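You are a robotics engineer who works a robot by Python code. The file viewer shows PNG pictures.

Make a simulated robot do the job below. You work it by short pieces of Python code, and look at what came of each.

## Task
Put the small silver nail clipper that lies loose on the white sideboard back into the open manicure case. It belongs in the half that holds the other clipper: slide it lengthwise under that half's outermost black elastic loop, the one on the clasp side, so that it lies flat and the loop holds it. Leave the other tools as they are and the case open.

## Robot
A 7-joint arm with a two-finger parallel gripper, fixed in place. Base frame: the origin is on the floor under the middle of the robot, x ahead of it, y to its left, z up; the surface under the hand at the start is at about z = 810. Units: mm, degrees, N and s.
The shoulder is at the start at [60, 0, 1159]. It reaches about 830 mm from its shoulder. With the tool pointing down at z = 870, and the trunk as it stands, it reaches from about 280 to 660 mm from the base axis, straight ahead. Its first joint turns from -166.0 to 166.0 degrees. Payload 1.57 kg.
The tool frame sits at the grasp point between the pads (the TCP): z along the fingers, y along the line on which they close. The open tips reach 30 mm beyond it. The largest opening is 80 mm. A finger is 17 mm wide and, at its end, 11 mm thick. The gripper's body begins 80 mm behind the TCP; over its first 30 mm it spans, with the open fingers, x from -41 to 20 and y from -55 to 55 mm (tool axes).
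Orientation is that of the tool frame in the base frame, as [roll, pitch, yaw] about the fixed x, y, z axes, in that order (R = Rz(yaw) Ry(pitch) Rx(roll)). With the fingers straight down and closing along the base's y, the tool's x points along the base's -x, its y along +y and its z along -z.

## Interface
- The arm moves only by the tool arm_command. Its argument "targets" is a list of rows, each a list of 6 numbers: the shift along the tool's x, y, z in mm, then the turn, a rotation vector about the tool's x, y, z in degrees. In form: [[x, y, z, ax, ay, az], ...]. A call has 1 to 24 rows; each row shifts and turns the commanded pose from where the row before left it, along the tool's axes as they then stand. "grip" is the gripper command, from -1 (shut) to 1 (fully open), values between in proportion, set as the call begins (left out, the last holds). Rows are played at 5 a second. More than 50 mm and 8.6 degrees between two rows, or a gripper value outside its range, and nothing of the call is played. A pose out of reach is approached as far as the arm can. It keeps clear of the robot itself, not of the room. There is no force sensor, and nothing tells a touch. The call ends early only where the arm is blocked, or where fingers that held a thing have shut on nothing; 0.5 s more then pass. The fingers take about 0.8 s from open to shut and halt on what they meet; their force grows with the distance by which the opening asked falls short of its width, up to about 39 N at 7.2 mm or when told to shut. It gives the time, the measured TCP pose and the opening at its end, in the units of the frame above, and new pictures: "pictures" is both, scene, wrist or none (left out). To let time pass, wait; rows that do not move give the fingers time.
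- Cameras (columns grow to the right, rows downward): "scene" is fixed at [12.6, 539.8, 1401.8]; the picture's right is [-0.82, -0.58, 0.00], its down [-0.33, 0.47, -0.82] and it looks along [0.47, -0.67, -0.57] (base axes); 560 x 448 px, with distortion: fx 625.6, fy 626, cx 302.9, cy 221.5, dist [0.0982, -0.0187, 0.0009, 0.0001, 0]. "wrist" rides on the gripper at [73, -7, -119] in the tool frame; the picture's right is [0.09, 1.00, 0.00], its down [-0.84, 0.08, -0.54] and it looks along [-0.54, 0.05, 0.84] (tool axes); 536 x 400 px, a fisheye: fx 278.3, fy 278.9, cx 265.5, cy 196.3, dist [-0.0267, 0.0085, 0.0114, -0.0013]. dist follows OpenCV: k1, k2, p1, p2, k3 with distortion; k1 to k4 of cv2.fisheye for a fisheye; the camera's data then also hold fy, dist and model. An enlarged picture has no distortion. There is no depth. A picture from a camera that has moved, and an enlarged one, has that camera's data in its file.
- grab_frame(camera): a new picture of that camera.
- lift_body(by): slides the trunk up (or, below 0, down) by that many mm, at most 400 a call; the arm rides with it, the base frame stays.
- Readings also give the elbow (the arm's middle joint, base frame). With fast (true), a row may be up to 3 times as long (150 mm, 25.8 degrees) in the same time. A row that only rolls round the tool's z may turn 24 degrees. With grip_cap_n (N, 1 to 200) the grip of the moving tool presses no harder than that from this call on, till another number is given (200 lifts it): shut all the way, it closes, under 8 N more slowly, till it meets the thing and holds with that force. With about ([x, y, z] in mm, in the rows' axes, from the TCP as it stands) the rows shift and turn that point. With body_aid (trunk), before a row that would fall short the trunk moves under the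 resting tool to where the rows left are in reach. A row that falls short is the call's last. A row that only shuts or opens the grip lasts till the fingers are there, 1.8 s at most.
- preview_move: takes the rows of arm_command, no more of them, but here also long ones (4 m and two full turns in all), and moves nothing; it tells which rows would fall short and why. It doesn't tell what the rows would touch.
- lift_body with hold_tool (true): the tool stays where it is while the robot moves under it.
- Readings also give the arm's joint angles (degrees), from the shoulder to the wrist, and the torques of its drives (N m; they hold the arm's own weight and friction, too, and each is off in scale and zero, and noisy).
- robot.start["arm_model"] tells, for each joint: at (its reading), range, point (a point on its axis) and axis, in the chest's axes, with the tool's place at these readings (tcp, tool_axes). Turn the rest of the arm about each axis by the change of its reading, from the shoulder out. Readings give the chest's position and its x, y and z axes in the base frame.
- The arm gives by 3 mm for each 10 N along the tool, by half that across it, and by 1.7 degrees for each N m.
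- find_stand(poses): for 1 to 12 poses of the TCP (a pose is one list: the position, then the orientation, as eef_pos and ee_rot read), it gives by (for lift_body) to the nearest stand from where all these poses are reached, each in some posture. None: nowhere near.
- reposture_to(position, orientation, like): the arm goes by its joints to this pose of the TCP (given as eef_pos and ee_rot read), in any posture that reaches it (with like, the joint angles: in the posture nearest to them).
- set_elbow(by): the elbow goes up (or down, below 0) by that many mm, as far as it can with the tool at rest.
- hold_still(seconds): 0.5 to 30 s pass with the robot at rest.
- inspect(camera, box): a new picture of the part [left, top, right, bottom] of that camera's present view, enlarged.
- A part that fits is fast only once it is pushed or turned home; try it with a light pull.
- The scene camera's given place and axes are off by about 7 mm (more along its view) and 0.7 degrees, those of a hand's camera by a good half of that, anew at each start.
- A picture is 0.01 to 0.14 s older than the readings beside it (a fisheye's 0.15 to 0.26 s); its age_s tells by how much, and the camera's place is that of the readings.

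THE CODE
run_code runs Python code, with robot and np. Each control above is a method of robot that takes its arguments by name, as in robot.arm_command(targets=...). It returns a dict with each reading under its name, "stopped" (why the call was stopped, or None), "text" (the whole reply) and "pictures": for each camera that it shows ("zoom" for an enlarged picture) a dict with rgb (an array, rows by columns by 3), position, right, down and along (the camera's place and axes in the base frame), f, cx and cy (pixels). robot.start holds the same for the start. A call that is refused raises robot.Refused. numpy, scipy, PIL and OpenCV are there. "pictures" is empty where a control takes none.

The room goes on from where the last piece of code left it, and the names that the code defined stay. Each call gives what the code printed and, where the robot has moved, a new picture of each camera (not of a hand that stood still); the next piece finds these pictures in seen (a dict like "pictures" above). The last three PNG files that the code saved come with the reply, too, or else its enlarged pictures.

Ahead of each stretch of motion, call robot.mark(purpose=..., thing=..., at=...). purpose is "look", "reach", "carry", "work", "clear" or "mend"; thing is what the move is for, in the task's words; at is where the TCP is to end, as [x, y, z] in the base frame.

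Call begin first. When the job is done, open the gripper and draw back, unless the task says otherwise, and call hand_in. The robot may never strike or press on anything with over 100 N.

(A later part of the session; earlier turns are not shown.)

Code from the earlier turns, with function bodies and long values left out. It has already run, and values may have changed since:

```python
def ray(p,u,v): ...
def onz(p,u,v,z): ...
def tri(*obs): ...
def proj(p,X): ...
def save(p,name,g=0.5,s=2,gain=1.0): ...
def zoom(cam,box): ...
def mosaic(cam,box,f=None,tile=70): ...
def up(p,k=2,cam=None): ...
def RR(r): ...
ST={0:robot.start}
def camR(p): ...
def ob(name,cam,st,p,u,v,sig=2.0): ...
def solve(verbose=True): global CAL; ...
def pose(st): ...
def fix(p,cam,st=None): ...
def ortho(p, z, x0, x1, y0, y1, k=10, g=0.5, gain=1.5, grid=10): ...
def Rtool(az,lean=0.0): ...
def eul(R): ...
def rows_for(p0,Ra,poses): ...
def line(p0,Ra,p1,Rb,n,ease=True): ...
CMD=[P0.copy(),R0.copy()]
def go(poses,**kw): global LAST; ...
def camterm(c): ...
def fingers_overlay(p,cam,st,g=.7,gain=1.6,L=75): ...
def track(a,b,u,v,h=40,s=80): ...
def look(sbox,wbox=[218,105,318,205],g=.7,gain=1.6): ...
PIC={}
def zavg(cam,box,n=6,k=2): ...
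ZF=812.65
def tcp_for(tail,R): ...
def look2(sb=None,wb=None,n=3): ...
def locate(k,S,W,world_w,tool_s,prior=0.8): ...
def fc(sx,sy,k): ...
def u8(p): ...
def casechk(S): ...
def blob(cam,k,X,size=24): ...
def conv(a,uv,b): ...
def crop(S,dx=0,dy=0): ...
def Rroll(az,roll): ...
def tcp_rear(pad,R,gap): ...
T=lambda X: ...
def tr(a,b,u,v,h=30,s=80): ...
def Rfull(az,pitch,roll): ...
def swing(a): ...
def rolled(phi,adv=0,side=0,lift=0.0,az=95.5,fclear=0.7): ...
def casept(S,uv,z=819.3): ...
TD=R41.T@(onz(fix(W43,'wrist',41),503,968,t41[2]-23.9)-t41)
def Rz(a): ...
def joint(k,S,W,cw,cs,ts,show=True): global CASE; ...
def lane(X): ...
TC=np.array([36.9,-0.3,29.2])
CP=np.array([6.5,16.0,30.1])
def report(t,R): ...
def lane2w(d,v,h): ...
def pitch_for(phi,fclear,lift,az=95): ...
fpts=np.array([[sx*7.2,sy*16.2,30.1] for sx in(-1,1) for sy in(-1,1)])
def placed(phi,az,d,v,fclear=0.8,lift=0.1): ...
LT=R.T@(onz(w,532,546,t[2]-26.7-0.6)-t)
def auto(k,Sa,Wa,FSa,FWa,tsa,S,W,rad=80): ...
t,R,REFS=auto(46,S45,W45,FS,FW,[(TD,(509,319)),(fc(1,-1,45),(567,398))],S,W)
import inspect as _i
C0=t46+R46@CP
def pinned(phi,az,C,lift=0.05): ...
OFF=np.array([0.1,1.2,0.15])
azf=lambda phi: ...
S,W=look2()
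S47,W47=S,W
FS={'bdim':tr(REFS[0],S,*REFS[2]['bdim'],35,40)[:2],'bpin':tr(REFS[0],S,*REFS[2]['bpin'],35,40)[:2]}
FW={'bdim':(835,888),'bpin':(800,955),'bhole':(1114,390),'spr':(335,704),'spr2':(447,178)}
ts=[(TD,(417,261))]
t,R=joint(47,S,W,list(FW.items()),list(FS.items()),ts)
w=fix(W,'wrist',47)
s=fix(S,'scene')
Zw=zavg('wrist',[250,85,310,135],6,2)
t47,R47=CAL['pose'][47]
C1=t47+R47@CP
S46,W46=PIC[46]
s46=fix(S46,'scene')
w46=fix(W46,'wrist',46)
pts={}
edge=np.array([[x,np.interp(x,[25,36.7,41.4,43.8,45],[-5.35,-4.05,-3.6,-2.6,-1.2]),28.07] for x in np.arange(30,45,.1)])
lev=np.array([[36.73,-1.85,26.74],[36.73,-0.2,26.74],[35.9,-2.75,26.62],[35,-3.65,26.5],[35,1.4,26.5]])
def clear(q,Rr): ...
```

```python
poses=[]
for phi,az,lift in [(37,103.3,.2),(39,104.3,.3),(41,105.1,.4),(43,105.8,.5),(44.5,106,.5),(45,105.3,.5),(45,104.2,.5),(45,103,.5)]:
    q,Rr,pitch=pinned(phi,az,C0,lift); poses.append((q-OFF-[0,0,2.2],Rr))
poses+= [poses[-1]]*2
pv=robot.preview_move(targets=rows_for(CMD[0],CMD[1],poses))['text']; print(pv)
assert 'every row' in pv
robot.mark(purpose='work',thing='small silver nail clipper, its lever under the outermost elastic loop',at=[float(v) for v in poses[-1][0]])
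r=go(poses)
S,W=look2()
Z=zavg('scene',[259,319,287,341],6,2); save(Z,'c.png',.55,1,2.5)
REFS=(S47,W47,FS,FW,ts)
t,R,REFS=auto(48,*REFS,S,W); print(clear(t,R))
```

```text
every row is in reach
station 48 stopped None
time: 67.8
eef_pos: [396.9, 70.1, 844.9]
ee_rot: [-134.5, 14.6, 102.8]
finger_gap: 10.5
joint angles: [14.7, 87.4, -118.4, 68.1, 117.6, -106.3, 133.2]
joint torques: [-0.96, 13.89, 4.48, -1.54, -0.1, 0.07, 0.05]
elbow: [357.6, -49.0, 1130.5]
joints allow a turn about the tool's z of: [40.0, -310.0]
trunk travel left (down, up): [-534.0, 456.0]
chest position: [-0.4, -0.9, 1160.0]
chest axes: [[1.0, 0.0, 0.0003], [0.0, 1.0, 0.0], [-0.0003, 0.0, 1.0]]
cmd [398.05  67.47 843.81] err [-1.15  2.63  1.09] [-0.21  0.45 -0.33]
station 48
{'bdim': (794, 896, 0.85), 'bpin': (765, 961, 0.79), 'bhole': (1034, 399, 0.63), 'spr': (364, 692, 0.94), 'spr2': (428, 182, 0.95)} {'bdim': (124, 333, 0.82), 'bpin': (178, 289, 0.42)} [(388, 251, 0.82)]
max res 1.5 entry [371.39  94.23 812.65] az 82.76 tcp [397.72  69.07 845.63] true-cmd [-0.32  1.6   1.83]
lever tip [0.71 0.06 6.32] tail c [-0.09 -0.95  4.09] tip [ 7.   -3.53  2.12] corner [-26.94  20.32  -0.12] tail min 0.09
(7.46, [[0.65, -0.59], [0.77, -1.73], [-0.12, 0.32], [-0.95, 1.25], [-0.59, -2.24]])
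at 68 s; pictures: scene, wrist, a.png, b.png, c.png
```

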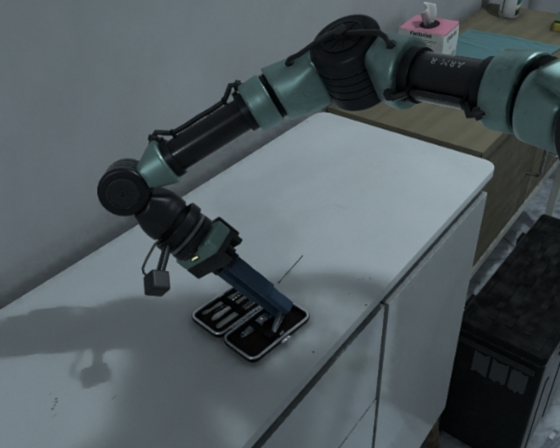

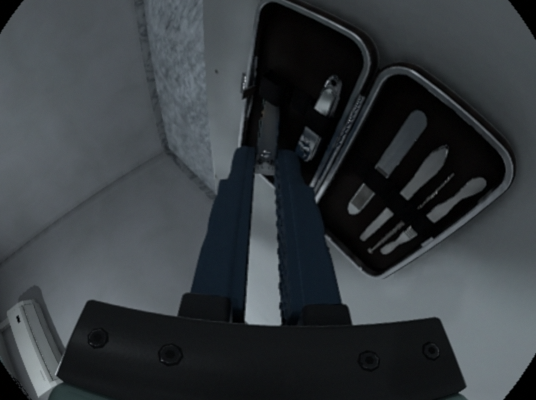

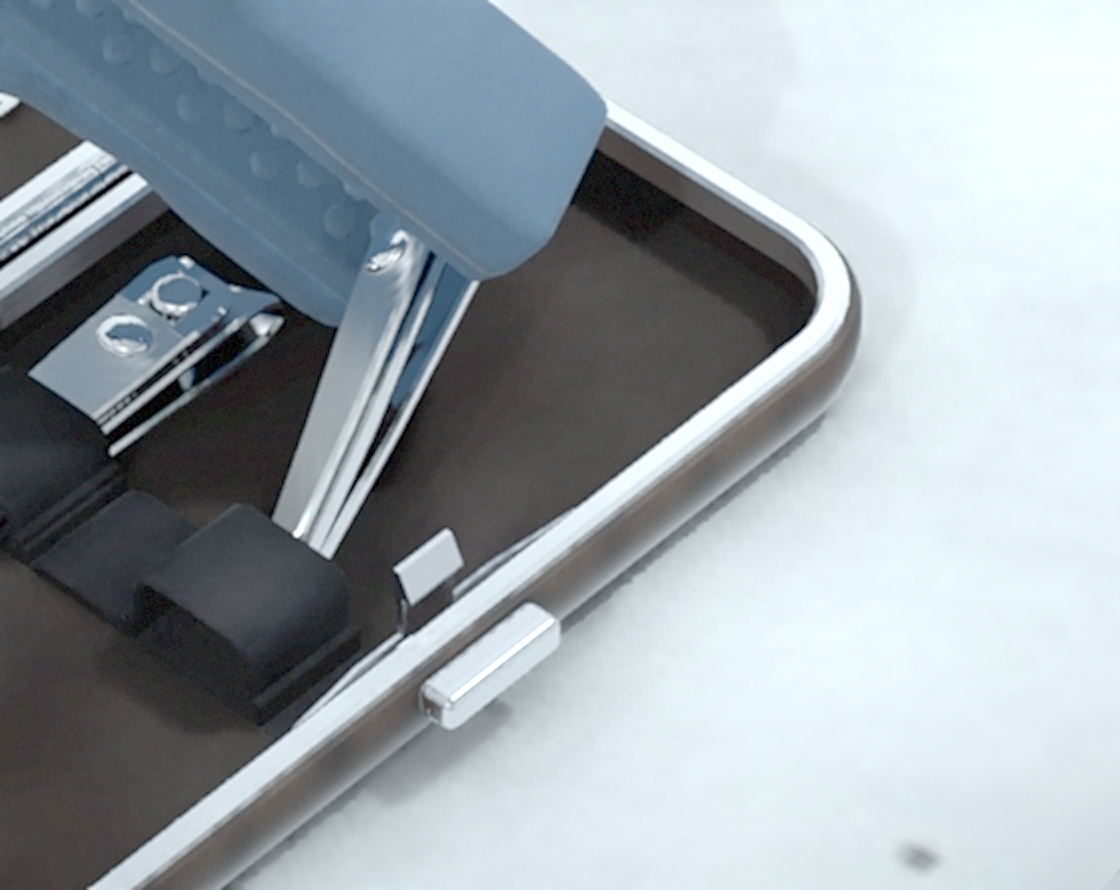

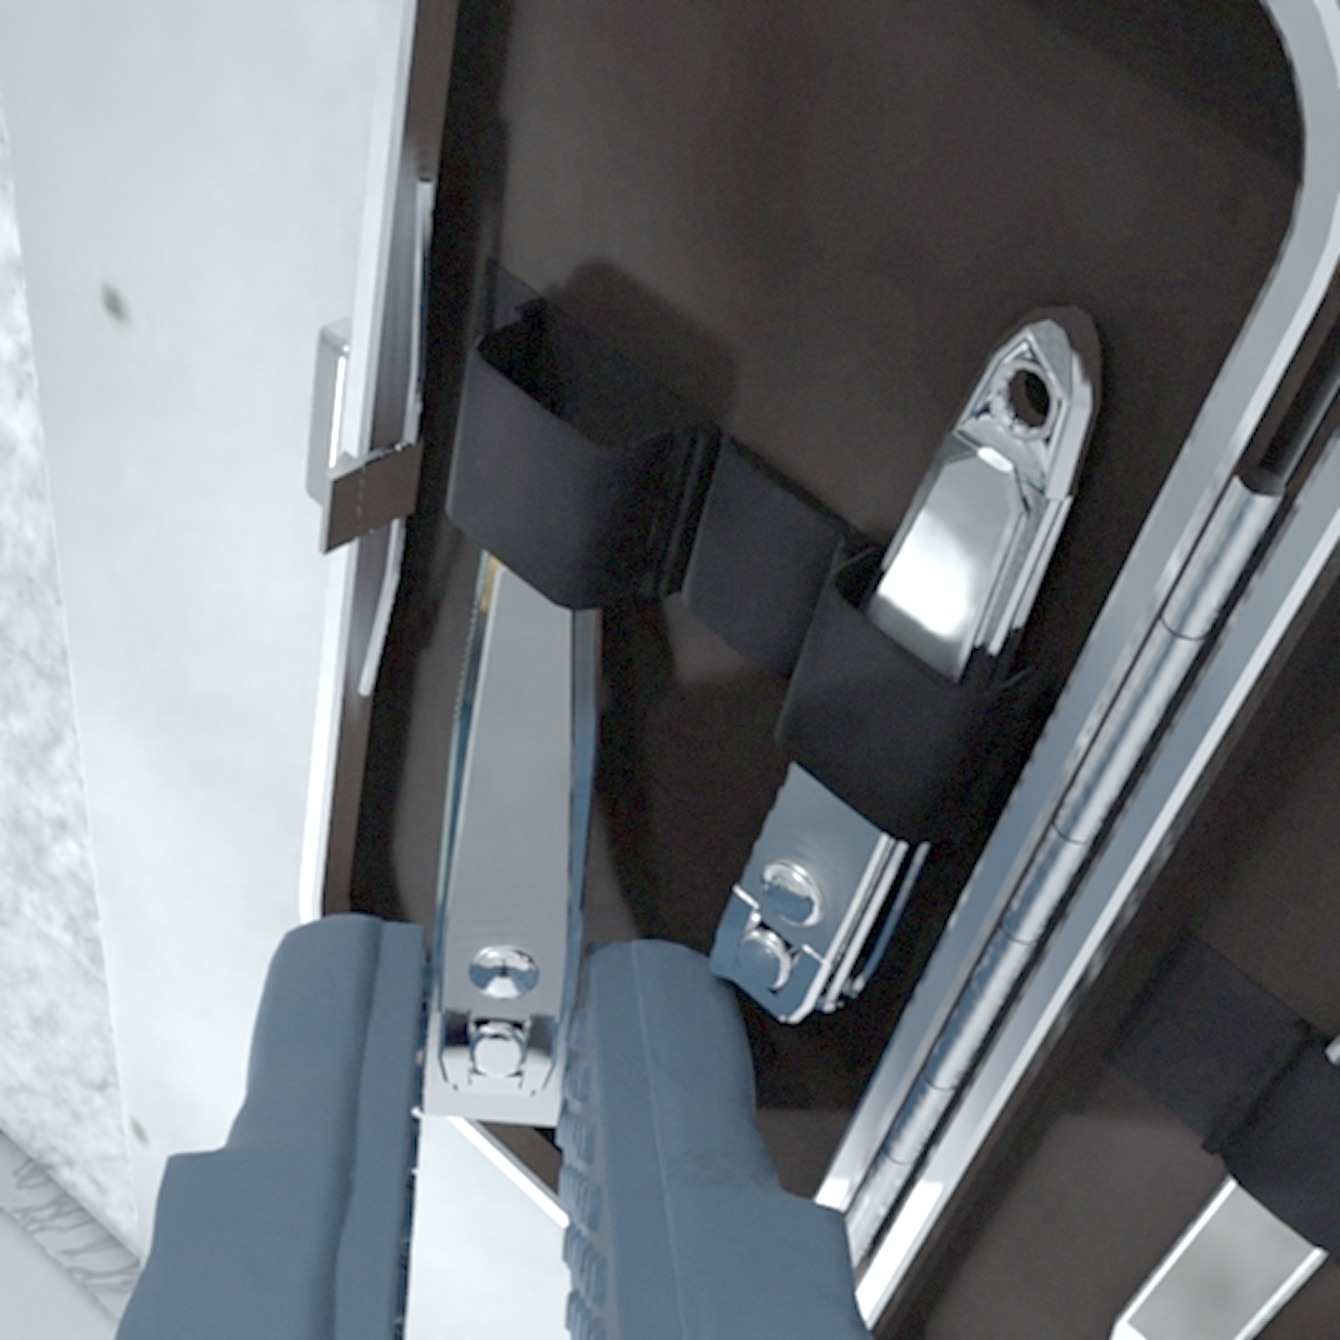

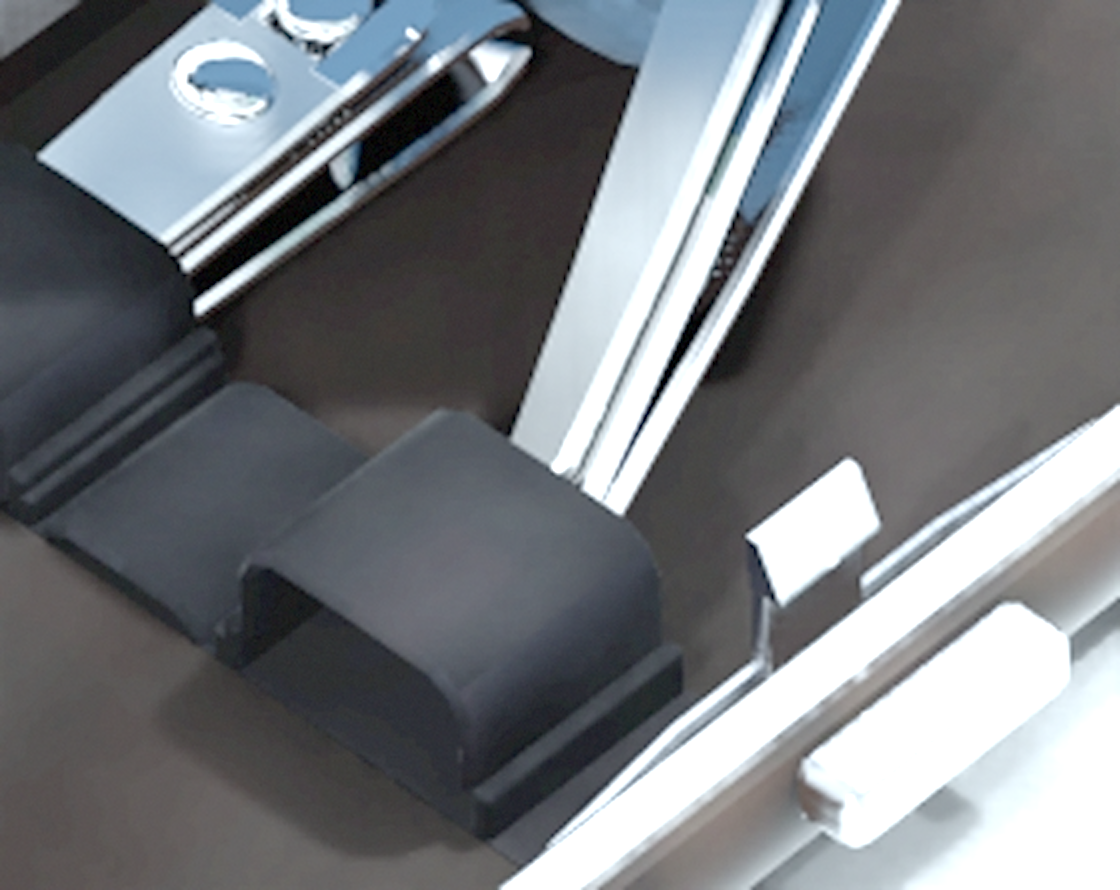

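```python
from scipy.optimize import brentq
t48,R48=CAL['pose'][48]; C1=t48+R48@CP; C1[2]=ZF
def az_for(phi,v,lift=.3):
    def f(az):
        q,Rr,_=pinned(phi,az,C1,lift); return lane(q+Rr@TC)[1]-v
    return brentq(f,75,115,xtol=.02)
for phi in [45,40,35,30,20,10,0]:
    az=az_for(phi,2.0); q,Rr,_=pinned(phi,az,C1,.3); print(phi,round(az,1),end=' '); report(q,Rr)
poses=[]
for phi,v in [(45,-.5),(44.7,.3),(44,1.1),(43,1.7),(41.5,2.1),(40,2.2),(38,2.2),(36,2.2),(34,2.2),(32,2.2),(30,2.2)]:
    q,Rr,pitch=pinned(phi,az_for(phi,v),C0,.45); poses.append((q-OFF-[0,0,2.2],Rr))
poses+= [poses[-1]]
pv=robot.preview_move(targets=rows_for(CMD[0],CMD[1],poses))['text']; print(pv)
assert 'every row' in pv
robot.mark(purpose='work',thing='small silver nail clipper, its lever under the outermost elastic loop',at=[float(v) for v in poses[-1][0]])
r=go(poses)
S,W=look2()
Z=zavg('scene',[259,319,287,341],6,2); save(Z,'c.png',.55,1,2.5)
t,R,REFS=auto(49,S47,W47,FS,FW,ts,S,W,120); print(clear(t,R))
```

```text
45 96.5 lever tip [2.73 3.07 6.55] tail c [2.04 2.   4.3 ] tip [9.36 0.2  2.3 ] corner [-26.94  20.32   0.34] tail min 0.3
40 94.7 lever tip [2.65 2.9  6.43] tail c [2.06 2.   4.08] tip [9.48 0.43 2.27] corner [-26.94  20.32   0.29] tail min 0.3
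35 93.1 lever tip [2.57 2.72 6.27] tail c [2.09 2.   3.83] tip [9.6  0.64 2.21] corner [-26.94  20.32   0.29] tail min 0.3
30 91.5 lever tip [2.49 2.53 6.05] tail c [2.12 2.   3.55] tip [9.7  0.83 2.14] corner [-26.94  20.32   0.25] tail min 0.3
20 89.1 lever tip [2.33 2.12 5.47] tail c [2.18 2.   2.89] tip [9.88 1.15 1.95] corner [-26.94  20.32   0.17] tail min 0.3
10 87.4 lever tip [2.18 1.69 4.7 ] tail c [2.23 2.   2.14] tip [10.    1.37  1.71] corner [-26.94  20.32   0.1 ] tail min 0.3
0 86.6 lever tip [2.02 1.26 4.  ] tail c [2.28 2.   1.54] tip [10.06  1.47  1.65] corner [-26.94  20.32   0.21] tail min 0.3
every row is in reach
station 49 stopped None
time: 70.4
eef_pos: [388.9, 64.5, 847.2]
ee_rot: [-149.8, 10.0, 91.3]
finger_gap: 10.5
joint angles: [28.8, 92.6, -114.4, 89.5, 113.6, -90.4, 146.6]
joint torques: [-0.68, 13.25, 5.6, -0.58, -0.11, 0.1, 0.1]
elbow: [340.3, -119.7, 1157.5]
joints allow a turn about the tool's z of: [40.0, -320.0]
trunk travel left (down, up): [-534.0, 456.0]
chest position: [-0.4, -0.9, 1160.0]
chest axes: [[1.0, 0.0, 0.0003], [0.0, 1.0, 0.0], [-0.0003, 0.0, 1.0]]
cmd [389.95  63.03 845.23] err [-1.05  1.47  1.97] [0.15 0.2  0.12]
station 49
{'bdim': (830, 826, 0.91), 'bpin': (806, 905, 0.66), 'bhole': (1026, 270, 0.64), 'spr': (308, 760, 0.92), 'spr2': (355, 204, 0.91)} {'bdim': (117, 339, 0.87), 'bpin': (172, 296, 0.88)} [(426, 287, 0.77)]
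max res 1.4 entry [371.54  95.55 812.65] az 81.67 tcp [388.94  64.68 847.07] true-cmd [-1.02  1.64  1.84]
lever tip [1.36 2.13 5.81] tail c [1.   1.6  3.31] tip [8.57 0.31 1.96] corner [-27.77  20.31  -0.25] tail min 0.08
(6.35, [[1.32, -0.15], [1.41, -0.96], [0.49, 0.55], [-0.41, 1.25], [-0.12, -1.25]])
at 70 s; pictures: scene, wrist, a.png, b.png, c.png
```

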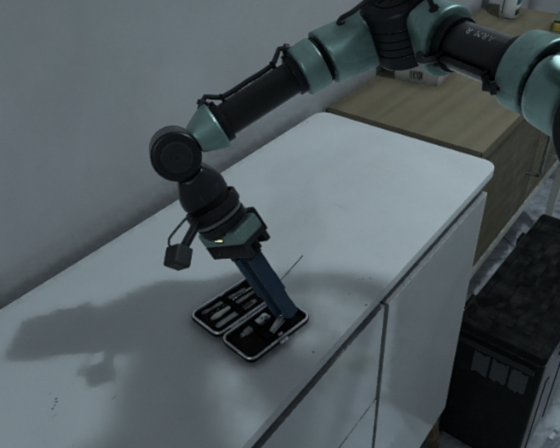

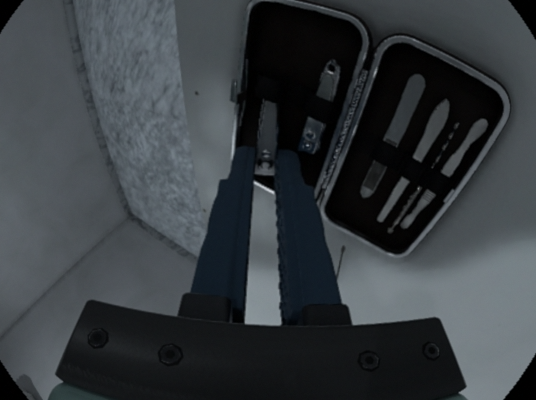

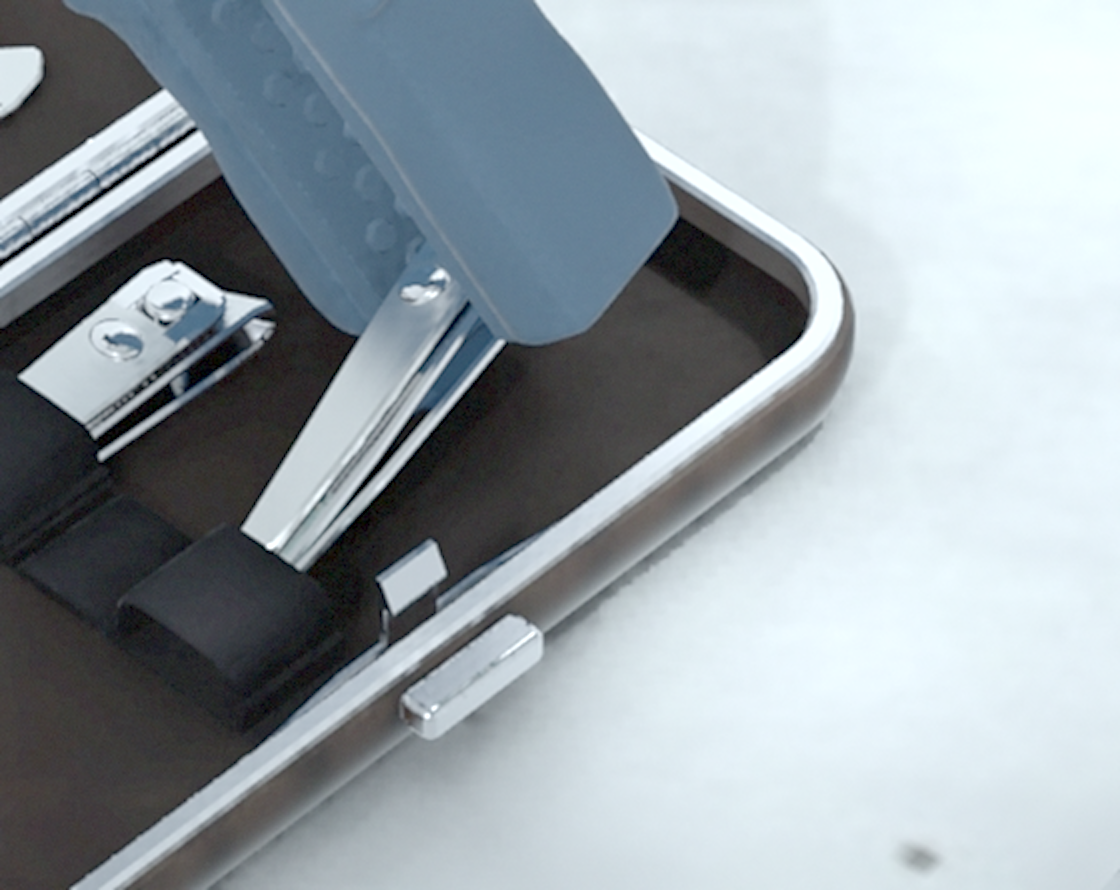

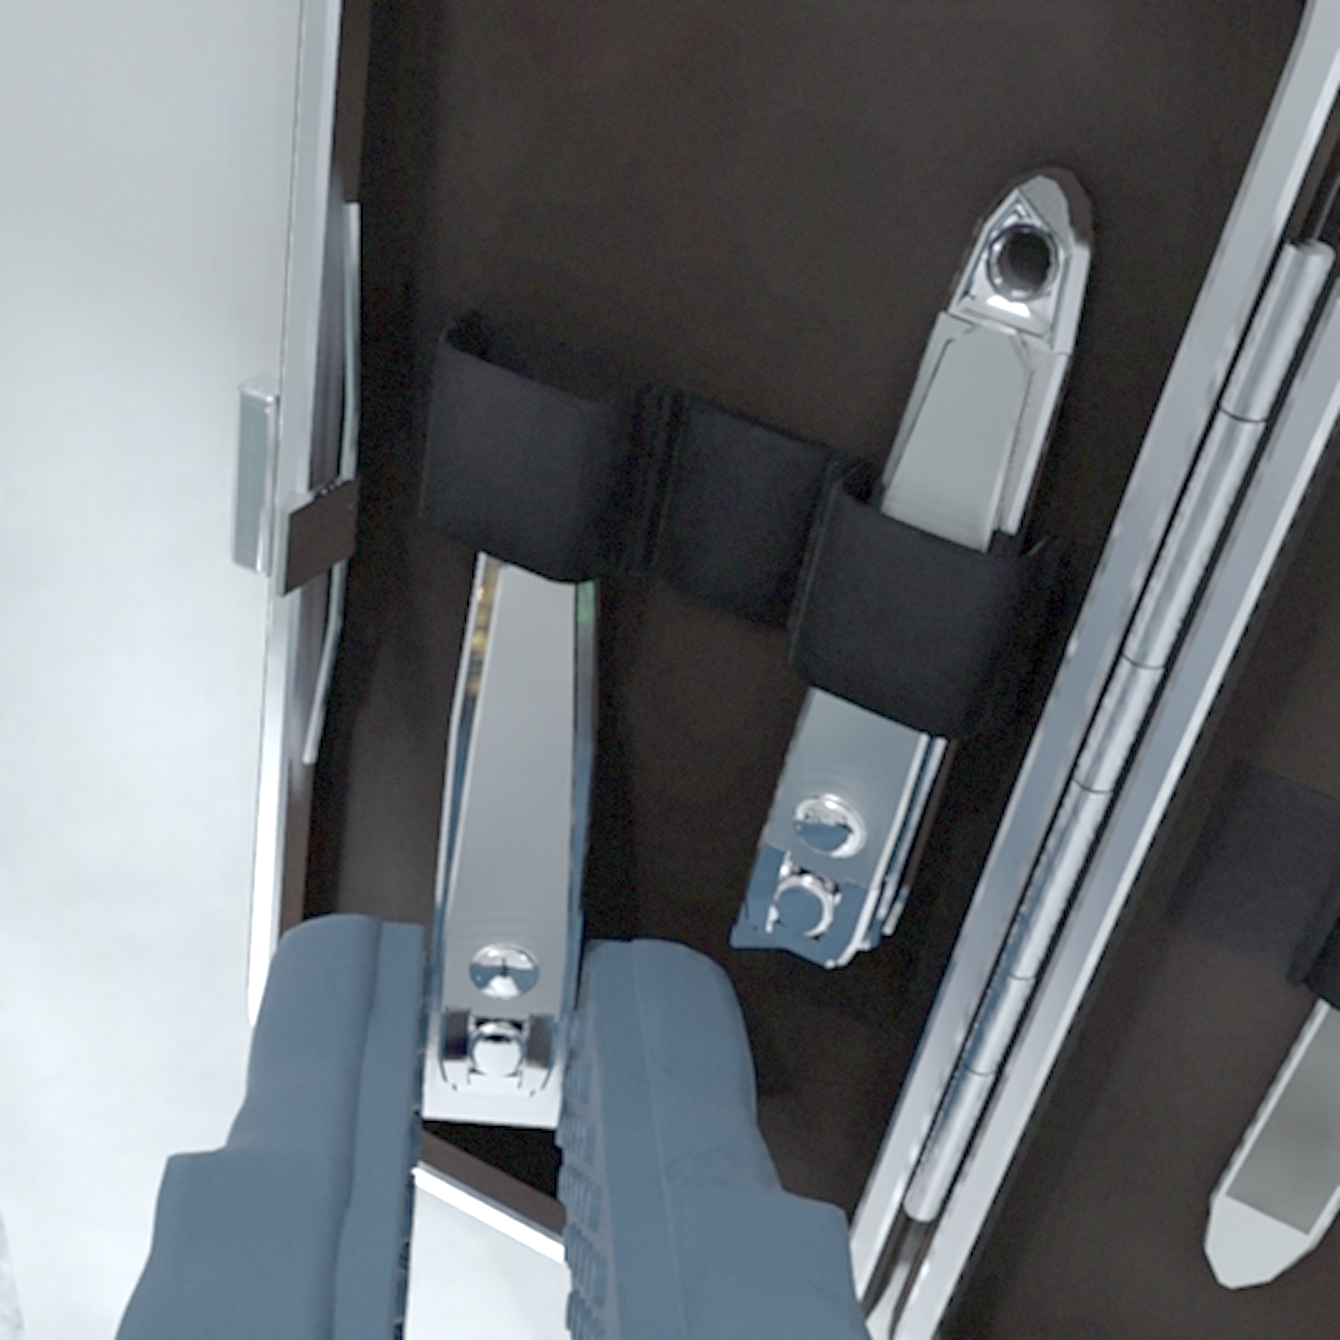

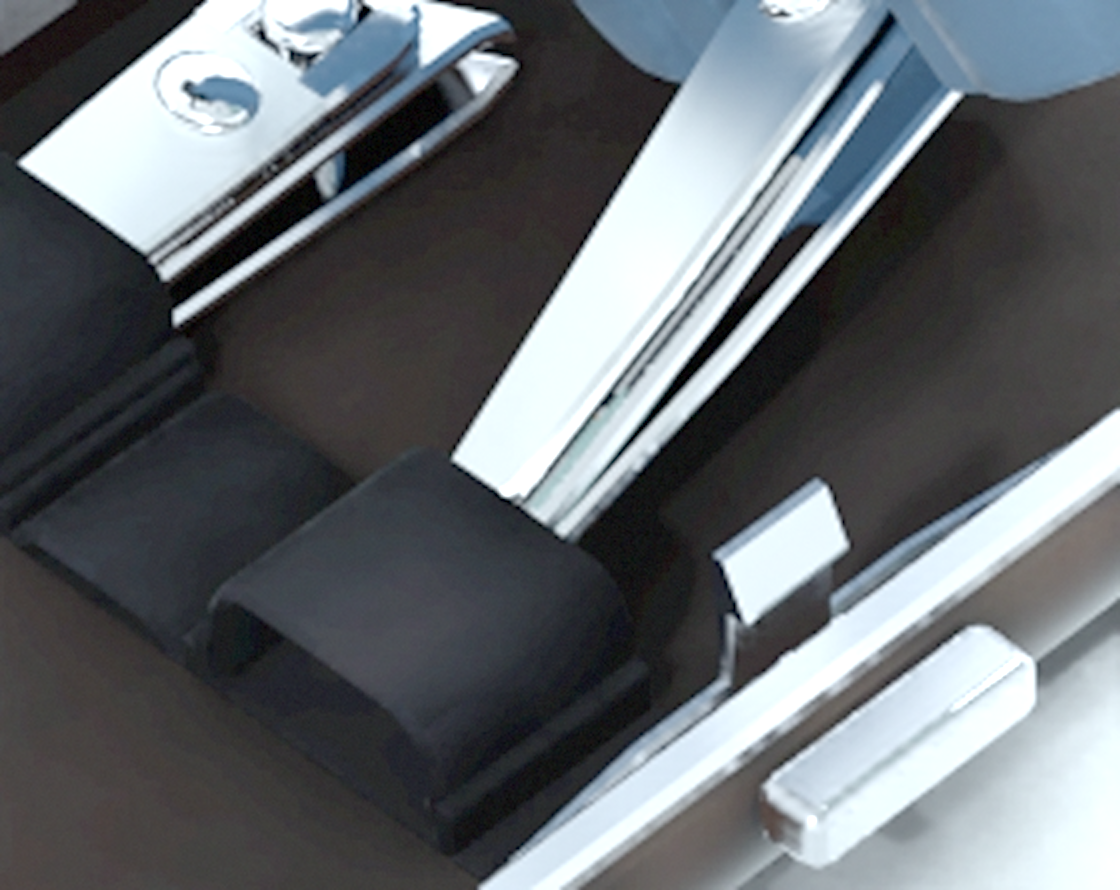

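```python
t49,R49=CAL['pose'][49]; C1=t49+R49@CP; C1[2]=ZF
poses=[]
seq=[(30,1.8),(29.5,2.2),(28.5,2.5),(27,2.6),(25,2.6),(23,2.6),(21,2.6),(19,2.6),(17,2.6),(15,2.55),(13,2.5),(11,2.5),(9.5,2.5),(8.5,2.5),(8,2.5)]
for i,(phi,v) in enumerate(seq):
    q,Rr,pitch=pinned(phi,az_for(phi,v),C0,.4); f=(i+1)/len(seq)
    poses.append((q-OFF+[-.3*f,.8*f,-min(3,2.6+.4*i)],Rr))
poses+= [poses[-1]]
pv=robot.preview_move(targets=rows_for(CMD[0],CMD[1],poses))['text']; print(pv)
assert 'every row' in pv
robot.mark(purpose='work',thing='small silver nail clipper, laying it flat under the outermost elastic loop',at=[float(v) for v in poses[-1][0]])
r=go(poses)
S,W=look2()
Z=zavg('scene',[259,319,287,341],6,2); save(Z,'c.png',.55,1,2.5)
REF46=(S46,W46,{'bdim': (122, 335), 'bpin': (175, 290)},{'bdim': (918, 785), 'bpin': (886, 870), 'bhole': (1130, 247), 'spr': (281, 803), 'spr2': (438, 174)},[(TD,(490,333))])
t,R,REFS=auto(50,*REF46,S,W,150); print(clear(t,R))
```

```text
every row is in reach
station 50 stopped None
time: 73.7
eef_pos: [375.9, 60.8, 845.0]
ee_rot: [-171.8, 2.4, 85.0]
finger_gap: 10.5
joint angles: [42.2, 99.8, -114.3, 116.3, 96.3, -68.4, 164.2]
joint torques: [-0.76, 10.87, 5.5, -0.69, -0.34, 0.49, 0.07]
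elbow: [300.4, -178.6, 1199.7]
joints allow a turn about the tool's z of: [10.0, -330.0]
trunk travel left (down, up): [-534.0, 456.0]
chest position: [0.2, -0.1, 1159.3]
chest axes: [[1.0, 0.0, 0.0005], [0.0, 1.0, 0.0002], [-0.0005, -0.0002, 1.0]]
cmd [376.39  59.95 841.83] err [-0.49  0.85  3.17] [-0.18  0.22 -0.1 ]
station 50
{'bdim': (888, 778, 0.71), 'bpin': (902, 771, 0.49), 'bhole': (1035, 198, 0.66), 'spr': (261, 846, 0.92), 'spr2': (325, 70, 0.93)} {'bdim': (105, 338, 0.95), 'bpin': (161, 295, 0.98)} [(462, 347, 0.85)]
max res 26.6 entry [373.61  97.86 812.65] az 78.38 tcp [376.54  59.01 842.5 ] true-cmd [ 0.15 -0.94  0.67]
lever tip [-2.62  1.83  2.06] tail c [-2.5   2.23 -0.49] tip [ 5.24  1.33 -0.81] corner [-30.97  21.63  -2.44] tail min -2.17
(1.0, [[-2.7, 1.17], [-2.53, 0.94], [-3.62, 1.45], [-4.6, 1.73], [-4.06, 1.02]])
at 74 s; pictures: scene, wrist, a.png, b.png, c.png
```

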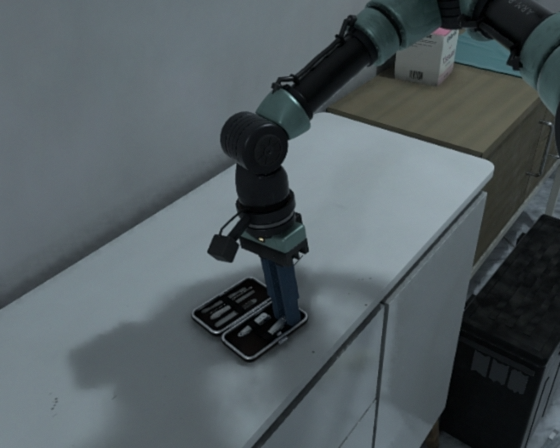

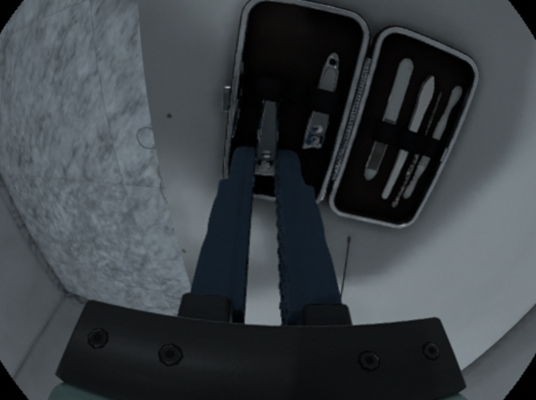

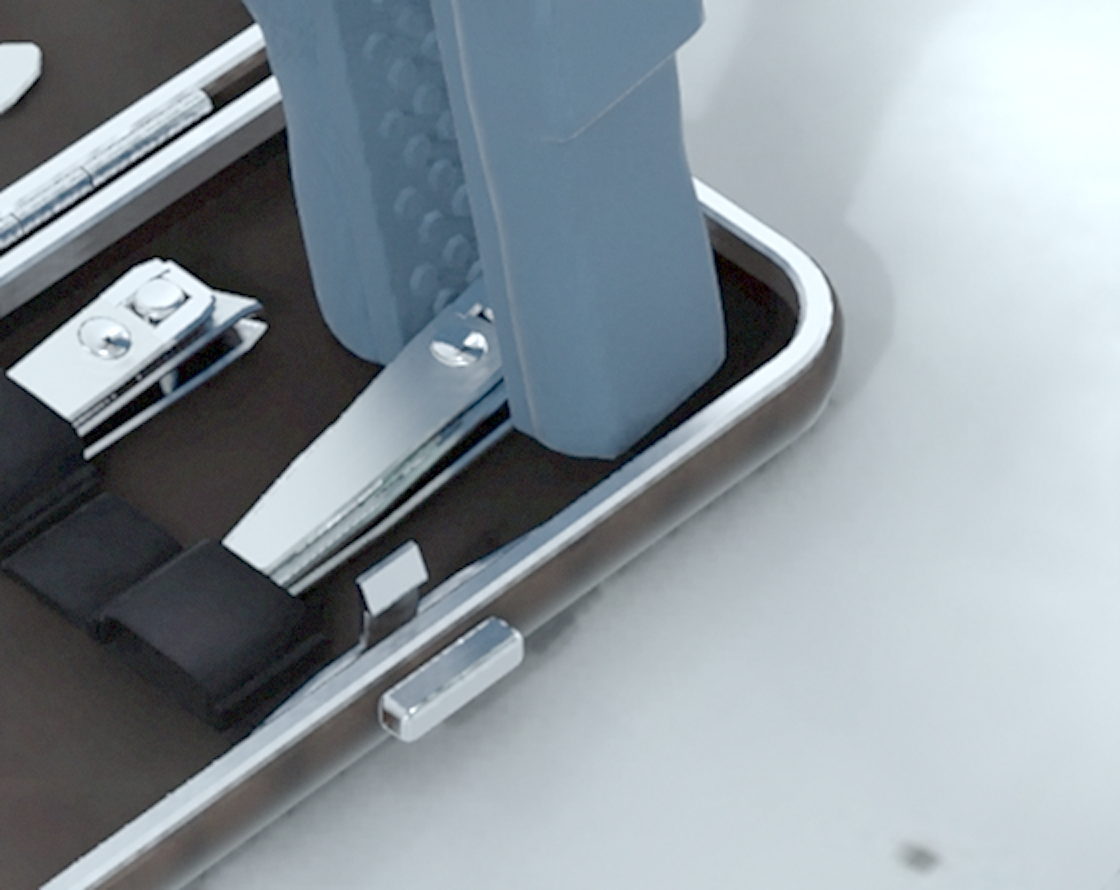

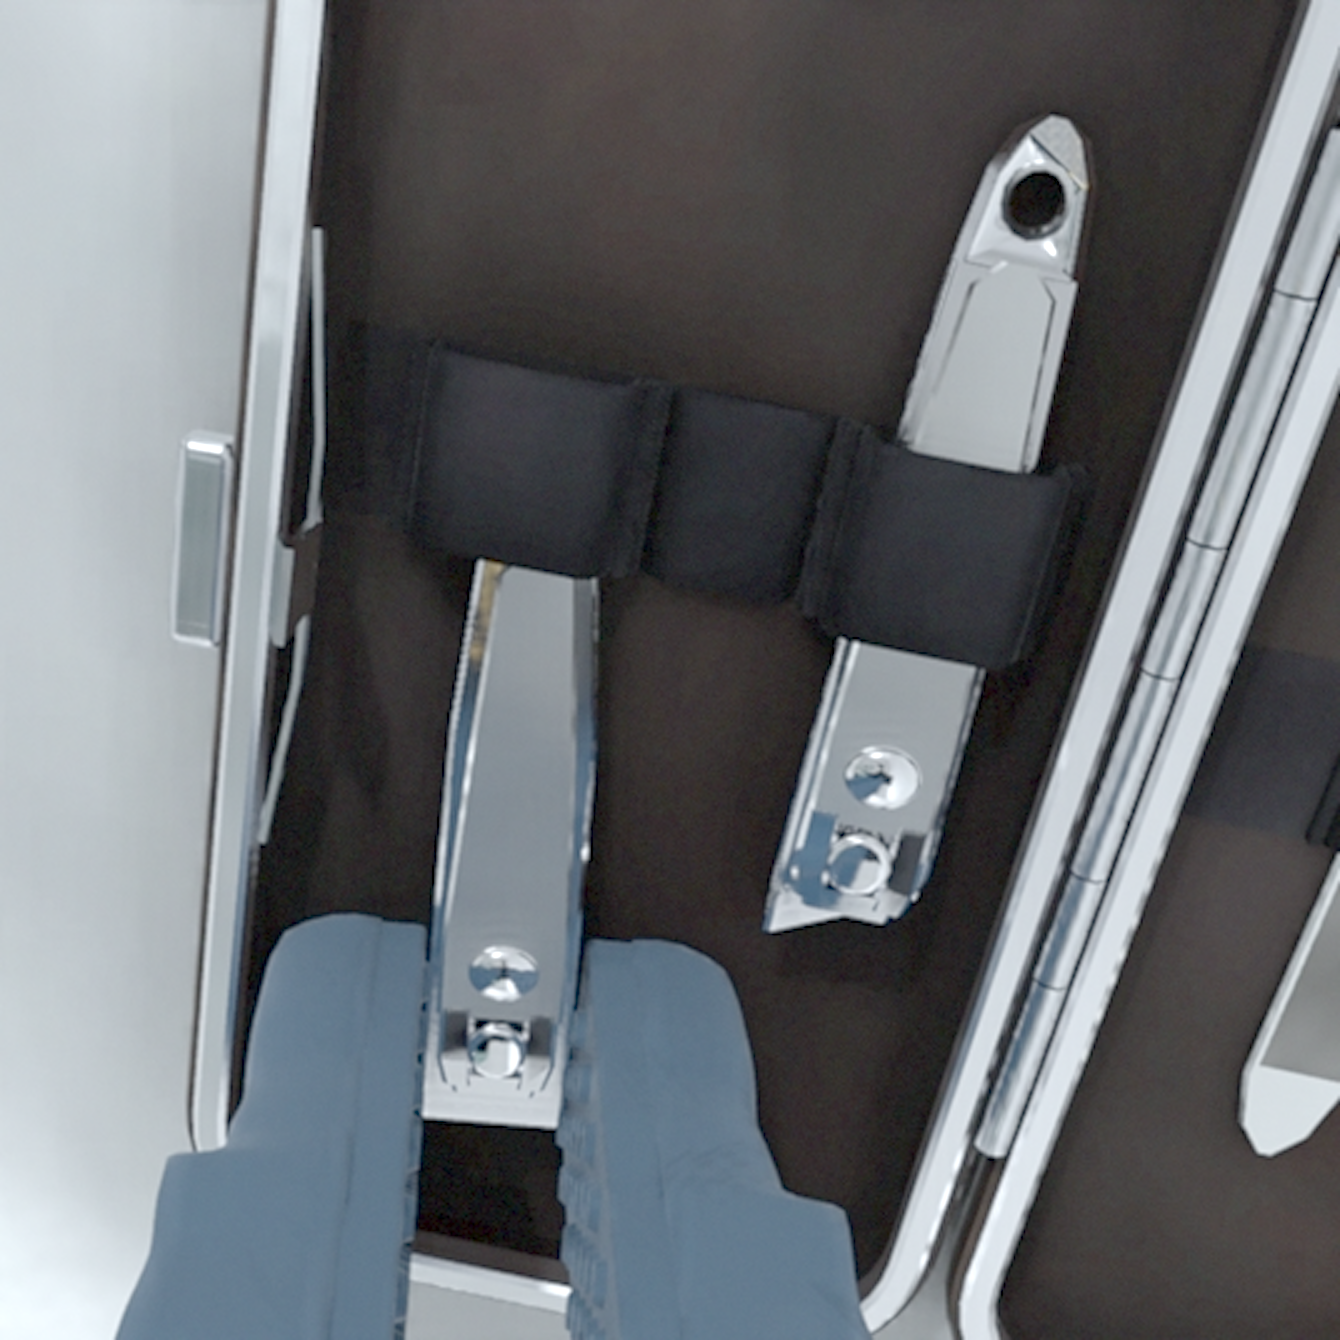

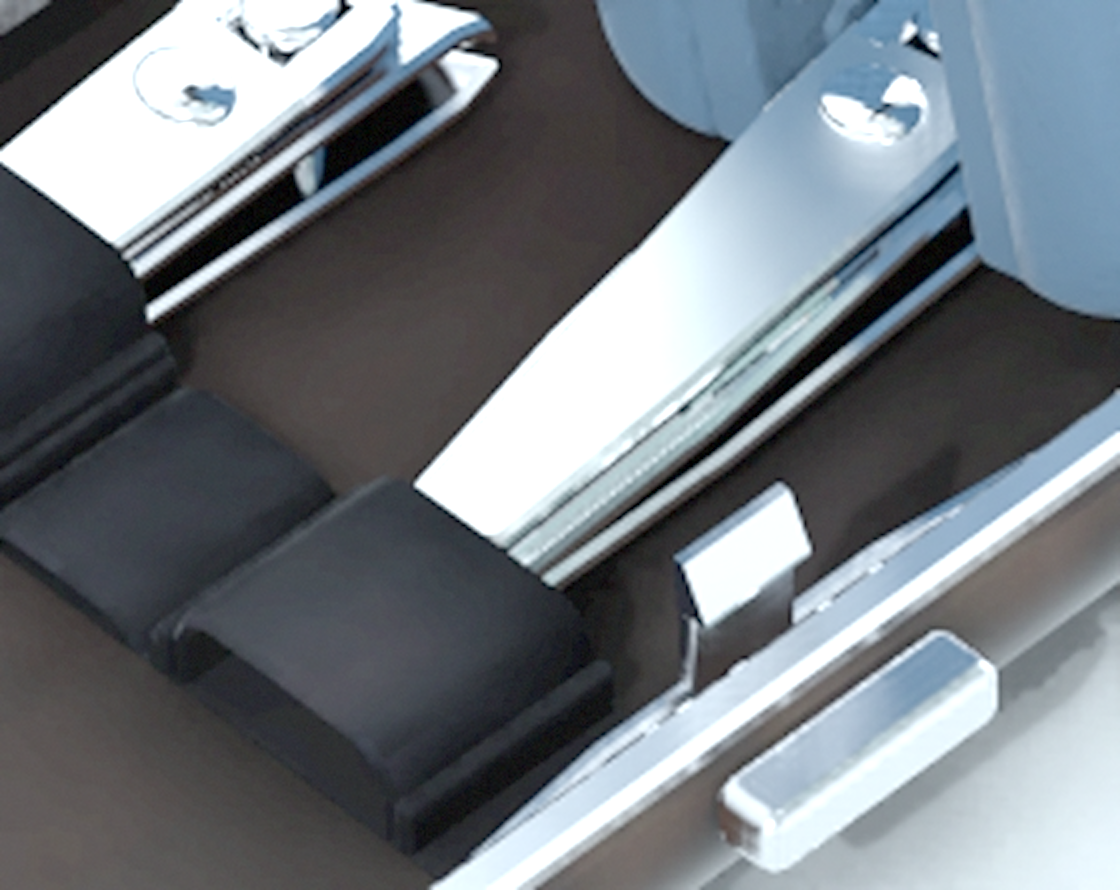

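```python
S50,W50=S,W
FS={'bdim': (105, 338), 'bpin': (161, 295)}
FW={'bdim':(883,777),'bpin':(860,866),'bhole':(1034,202),'spr':(264,844),'spr2':(318,229)}
ts=[(TD,(460,347))]
t,R=joint(50,S,W,list(FW.items()),list(FS.items()),ts); report(t,R); REFS=(S,W,FS,FW,ts)
for n,X in [('head c',[-5.3,-.3,28]),('head w',[-5.3,-5.8,28]),('head h',[-5.3,5.2,28]),('fw front',[7,-16.4,30]),('fw rear',[-7,-16.4,30])]:
    print(n,lane(t+R@np.array(X)))
w=fix(W,'wrist',50)
for uv in [(243,900),(237,1000),(230,1100),(228,1140),(420,1253),(560,1287)]: print(uv,lane(onz(w,*uv,819.2)))
Zw=zavg('wrist',[250,85,310,135],6,2); save(Zw,'c.png',.5,1,3)
for k in range(24,41): print(k,ST[k]['eef_pos'],ST[k]['ee_rot'],ST[k]['finger_gap'],ST[k]['joint angles'] if 'joint angles' in ST[k] else '')
```

```text
max res 0.9 entry [372.66  96.24 812.65] az 80.98 tcp [376.15  61.41 844.27] true-cmd [-0.24  1.46  2.44]
lever tip [1.31 1.56 3.79] tail c [1.4  1.95 1.24] tip [9.18 1.4  0.92] corner [-27.91  20.06  -0.7 ] tail min -0.44
head c [-40.6    5.07   4.2 ]
head w [-40.94  -0.36   4.98]
head h [-40.25  10.51   3.41]
fw front [-29.46 -11.97   4.  ]
fw rear [-43.41 -10.99   4.59]
(243, 900) [-26.77 -15.01   6.55]
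(237, 1000) [-35.03 -14.81   6.55]
(230, 1100) [-43.88 -14.68   6.55]
(228, 1140) [-47.57 -14.56   6.55]
(420, 1253) [-54.38   1.94   6.55]
(560, 1287) [-54.76  13.59   6.55]
24 [368.2, 79.1, 847.3] [-179.0, 0.0, -178.5] 76.1 [49.1, 79.6, -101.9, 125.2, 74.3, -87.6, 76.2]
25 [367.6, 78.4, 845.0] [-178.5, 0.0, -178.5] 76.1 [48.7, 79.3, -102.4, 124.8, 73.8, -87.6, 76.3]
26 [367.6, 79.8, 843.8] [-178.8, -0.1, -178.5] 72.8 [48.6, 79.1, -102.2, 124.6, 74.0, -87.5, 76.1]
27 [366.2, 79.2, 860.6] [-178.3, 0.2, -178.6] 75.7 [48.5, 81.3, -100.1, 126.1, 76.6, -88.7, 77.2]
28 [363.1, 50.0, 849.6] [-179.1, 0.2, 97.0] 30.2 [57.1, 71.8, -98.4, 126.9, 71.4, -94.9, 153.6]
29 [364.6, 50.8, 855.7] [-179.7, 0.1, 97.0] 15.8 [57.0, 72.1, -97.3, 127.5, 71.5, -95.4, 153.8]
30 [362.7, 44.5, 850.9] [-179.8, -0.1, 97.2] 15.6 [58.8, 72.2, -98.7, 128.0, 70.9, -94.3, 152.7]
31 [376.0, 51.6, 847.6] [-179.9, 0.0, 92.7] 15.6 [56.5, 71.2, -97.4, 124.9, 70.5, -94.8, 156.1]
32 [375.0, 50.9, 843.9] [-179.9, 0.0, 92.7] 15.6 [56.6, 70.8, -98.1, 124.6, 69.9, -94.4, 155.9]
33 [374.8, 51.0, 843.9] [-179.8, 0.0, 92.7] 10.5 [56.6, 70.8, -98.1, 124.6, 69.9, -94.4, 155.9]
34 [375.0, 45.9, 844.3] [-179.8, -0.1, 95.2] 10.5 [57.4, 71.2, -98.3, 124.8, 70.1, -94.0, 152.9]
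35 [375.0, 45.8, 844.3] [-179.8, -0.1, 95.2] 14.5 [57.4, 71.2, -98.3, 124.8, 70.1, -94.0, 152.9]
36 [374.5, 48.7, 855.2] [-179.9, -0.1, 95.2] 14.5 [56.7, 72.5, -97.0, 125.4, 71.9, -94.6, 153.9]
37 [371.8, 72.5, 853.4] [-179.8, -0.1, 95.2] 0.1 [52.3, 71.3, -96.6, 124.7, 71.1, -95.3, 157.5]
38 [372.7, 70.8, 848.2] [180.0, 0.0, 95.1] 0.1 [52.7, 70.9, -97.4, 124.5, 70.2, -94.8, 157.1]
39 [372.8, 70.8, 854.7] [-179.8, -0.2, 95.1] 0.1 [52.4, 71.2, -96.5, 124.6, 71.0, -95.4, 157.2]
40 [377.0, 45.9, 852.8] [-179.8, -0.2, 95.1] 13.9 [57.1, 71.6, -97.0, 125.2, 71.2, -95.1, 153.2]
at 74 s; pictures: c.png
```

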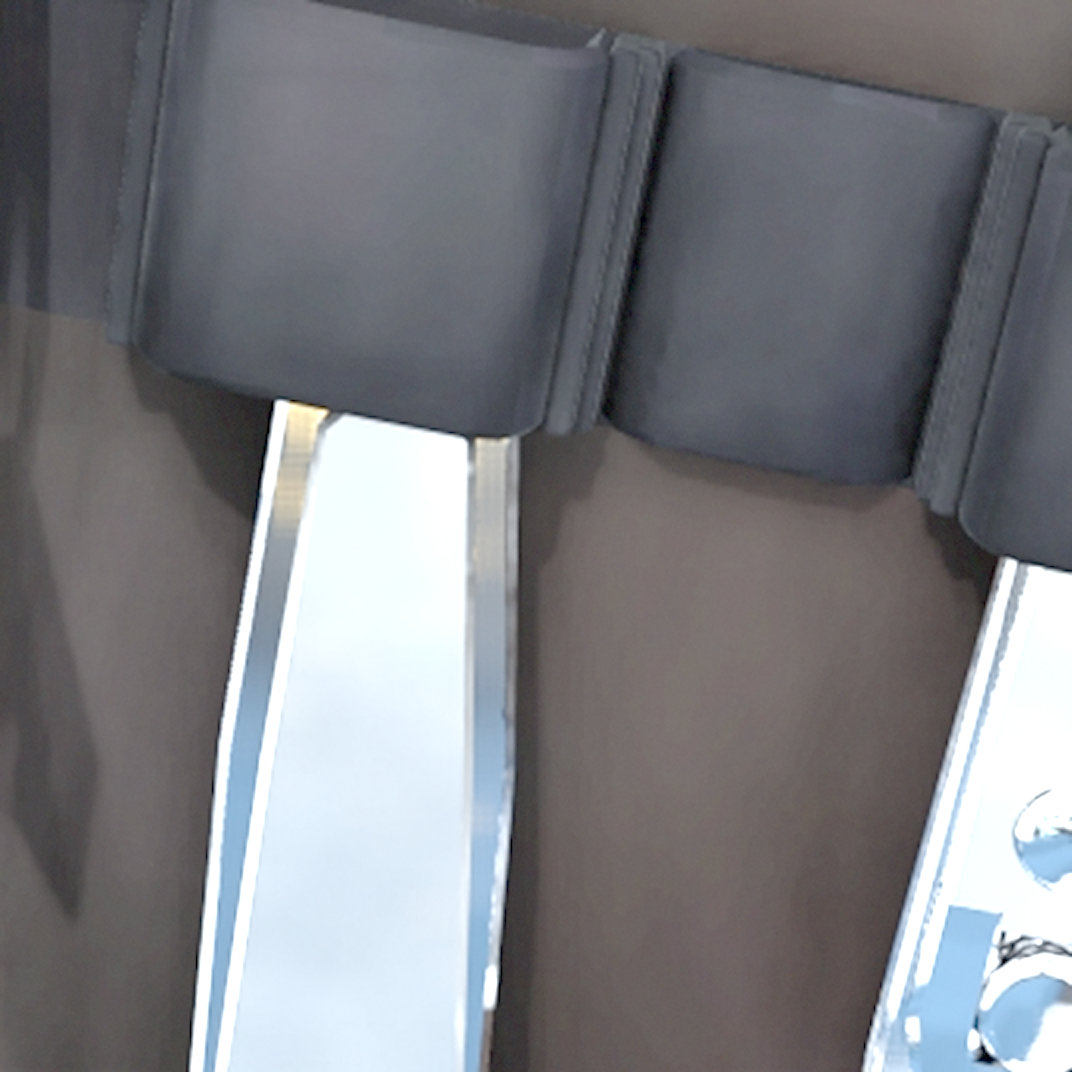

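```python
poses=[]
for phi,pitch,az,press,fy in [(6.5,1.8,84.9,2.9,.85),(4.5,1.1,84.8,2.6,.95),(2.5,.5,84.8,2.0,1.1),(1,.2,84.8,1.1,1.3),(0,0,84.8,.3,1.5),(0,0,84.8,0,1.6)]:
    Rr=Rfull(az,pitch,phi); q=C0-Rr@CP; q[2]=ZF-(fpts@Rr.T)[:,2].min()
    poses.append((q-OFF+[-.3,fy,-press],Rr))
print([p[0] for p in poses])
robot.mark(purpose='work',thing='small silver nail clipper, laying it flat under the outermost elastic loop',at=[float(v) for v in poses[-1][0]])
r=go(poses,pictures='none')
robot.mark(purpose='clear',thing='small silver nail clipper',at=[float(v) for v in CMD[0]])
r=go([(CMD[0],CMD[1])]*2,grip=14.2/40-1)
S,W=look2()
Z=zavg('scene',[259,319,287,341],6,2); save(Z,'c.png',.55,1,2.5)
t,R,REFS2=auto(max(ST),*REFS,S,W,50)
```

```text
[array([375.52,  59.88, 841.55]), array([374.38,  59.71, 841.31]), array([373.28,  59.63, 841.34]), array([372.46,  59.74, 841.8 ]), array([371.93,  59.88, 842.3 ]), array([371.93,  59.98, 842.6 ])]
station 51 stopped None
time: 75.2
eef_pos: [371.2, 62.5, 844.6]
ee_rot: [-179.9, 0.0, 84.7]
finger_gap: 10.5
joint angles: [49.9, 90.2, -108.5, 124.9, 79.5, -74.9, 171.6]
joint torques: [-0.85, 10.46, 5.61, -0.01, -0.14, 0.19, 0.02]
elbow: [275.9, -210.2, 1153.0]
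joints allow a turn about the tool's z of: [0.0, -340.0]
trunk travel left (down, up): [-534.0, 456.0]
chest position: [0.6, 0.2, 1161.1]
chest axes: [[1.0, 0.0, 0.0004], [0.0, 1.0, -0.0001], [-0.0004, 0.0001, 1.0]]
cmd [371.93  59.98 842.6 ] err [-0.73  2.52  2.  ] [ 0.01  0.1  -0.1 ]
station 52 stopped None
time: 75.7
eef_pos: [371.1, 60.7, 843.2]
ee_rot: [-179.9, 0.0, 84.7]
finger_gap: 14.5
joint angles: [49.9, 90.2, -108.5, 124.9, 79.4, -74.9, 171.6]
joint torques: [-1.02, 10.25, 6.15, 0.49, -0.14, 0.13, 0.08]
elbow: [275.9, -210.2, 1153.0]
joints allow a turn about the tool's z of: [0.0, -340.0]
trunk travel left (down, up): [-534.0, 456.0]
chest position: [0.8, -0.0, 1160.8]
chest axes: [[1.0, 0.0, 0.0001], [0.0, 1.0, 0.0001], [-0.0001, -0.0001, 1.0]]
cmd [371.93  59.98 842.6 ] err [-0.83  0.72  0.6 ] [ 0.01  0.1  -0.1 ]
station 52
{'bdim': (890, 772, 0.79), 'bpin': (868, 861, 0.52), 'bhole': (1032, 209, 0.69), 'spr': (268, 868, 0.94), 'spr2': (334, 240, 0.97)} {'bdim': (104, 340, 0.95), 'bpin': (161, 297, 0.99)} [(467, 370, 0.89)]
max res 1.4 entry [372.65  96.71 812.65] az 80.36 tcp [371.43  61.62 843.04] true-cmd [-0.5   1.64  0.44]
lever tip [1.75 0.79 3.66] tail c [1.98 1.53 1.19] tip [9.76 0.94 1.19] corner [-27.1   20.09   0.26] tail min 0.11
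at 76 s; pictures: scene, wrist, a.png, b.png, c.png
```

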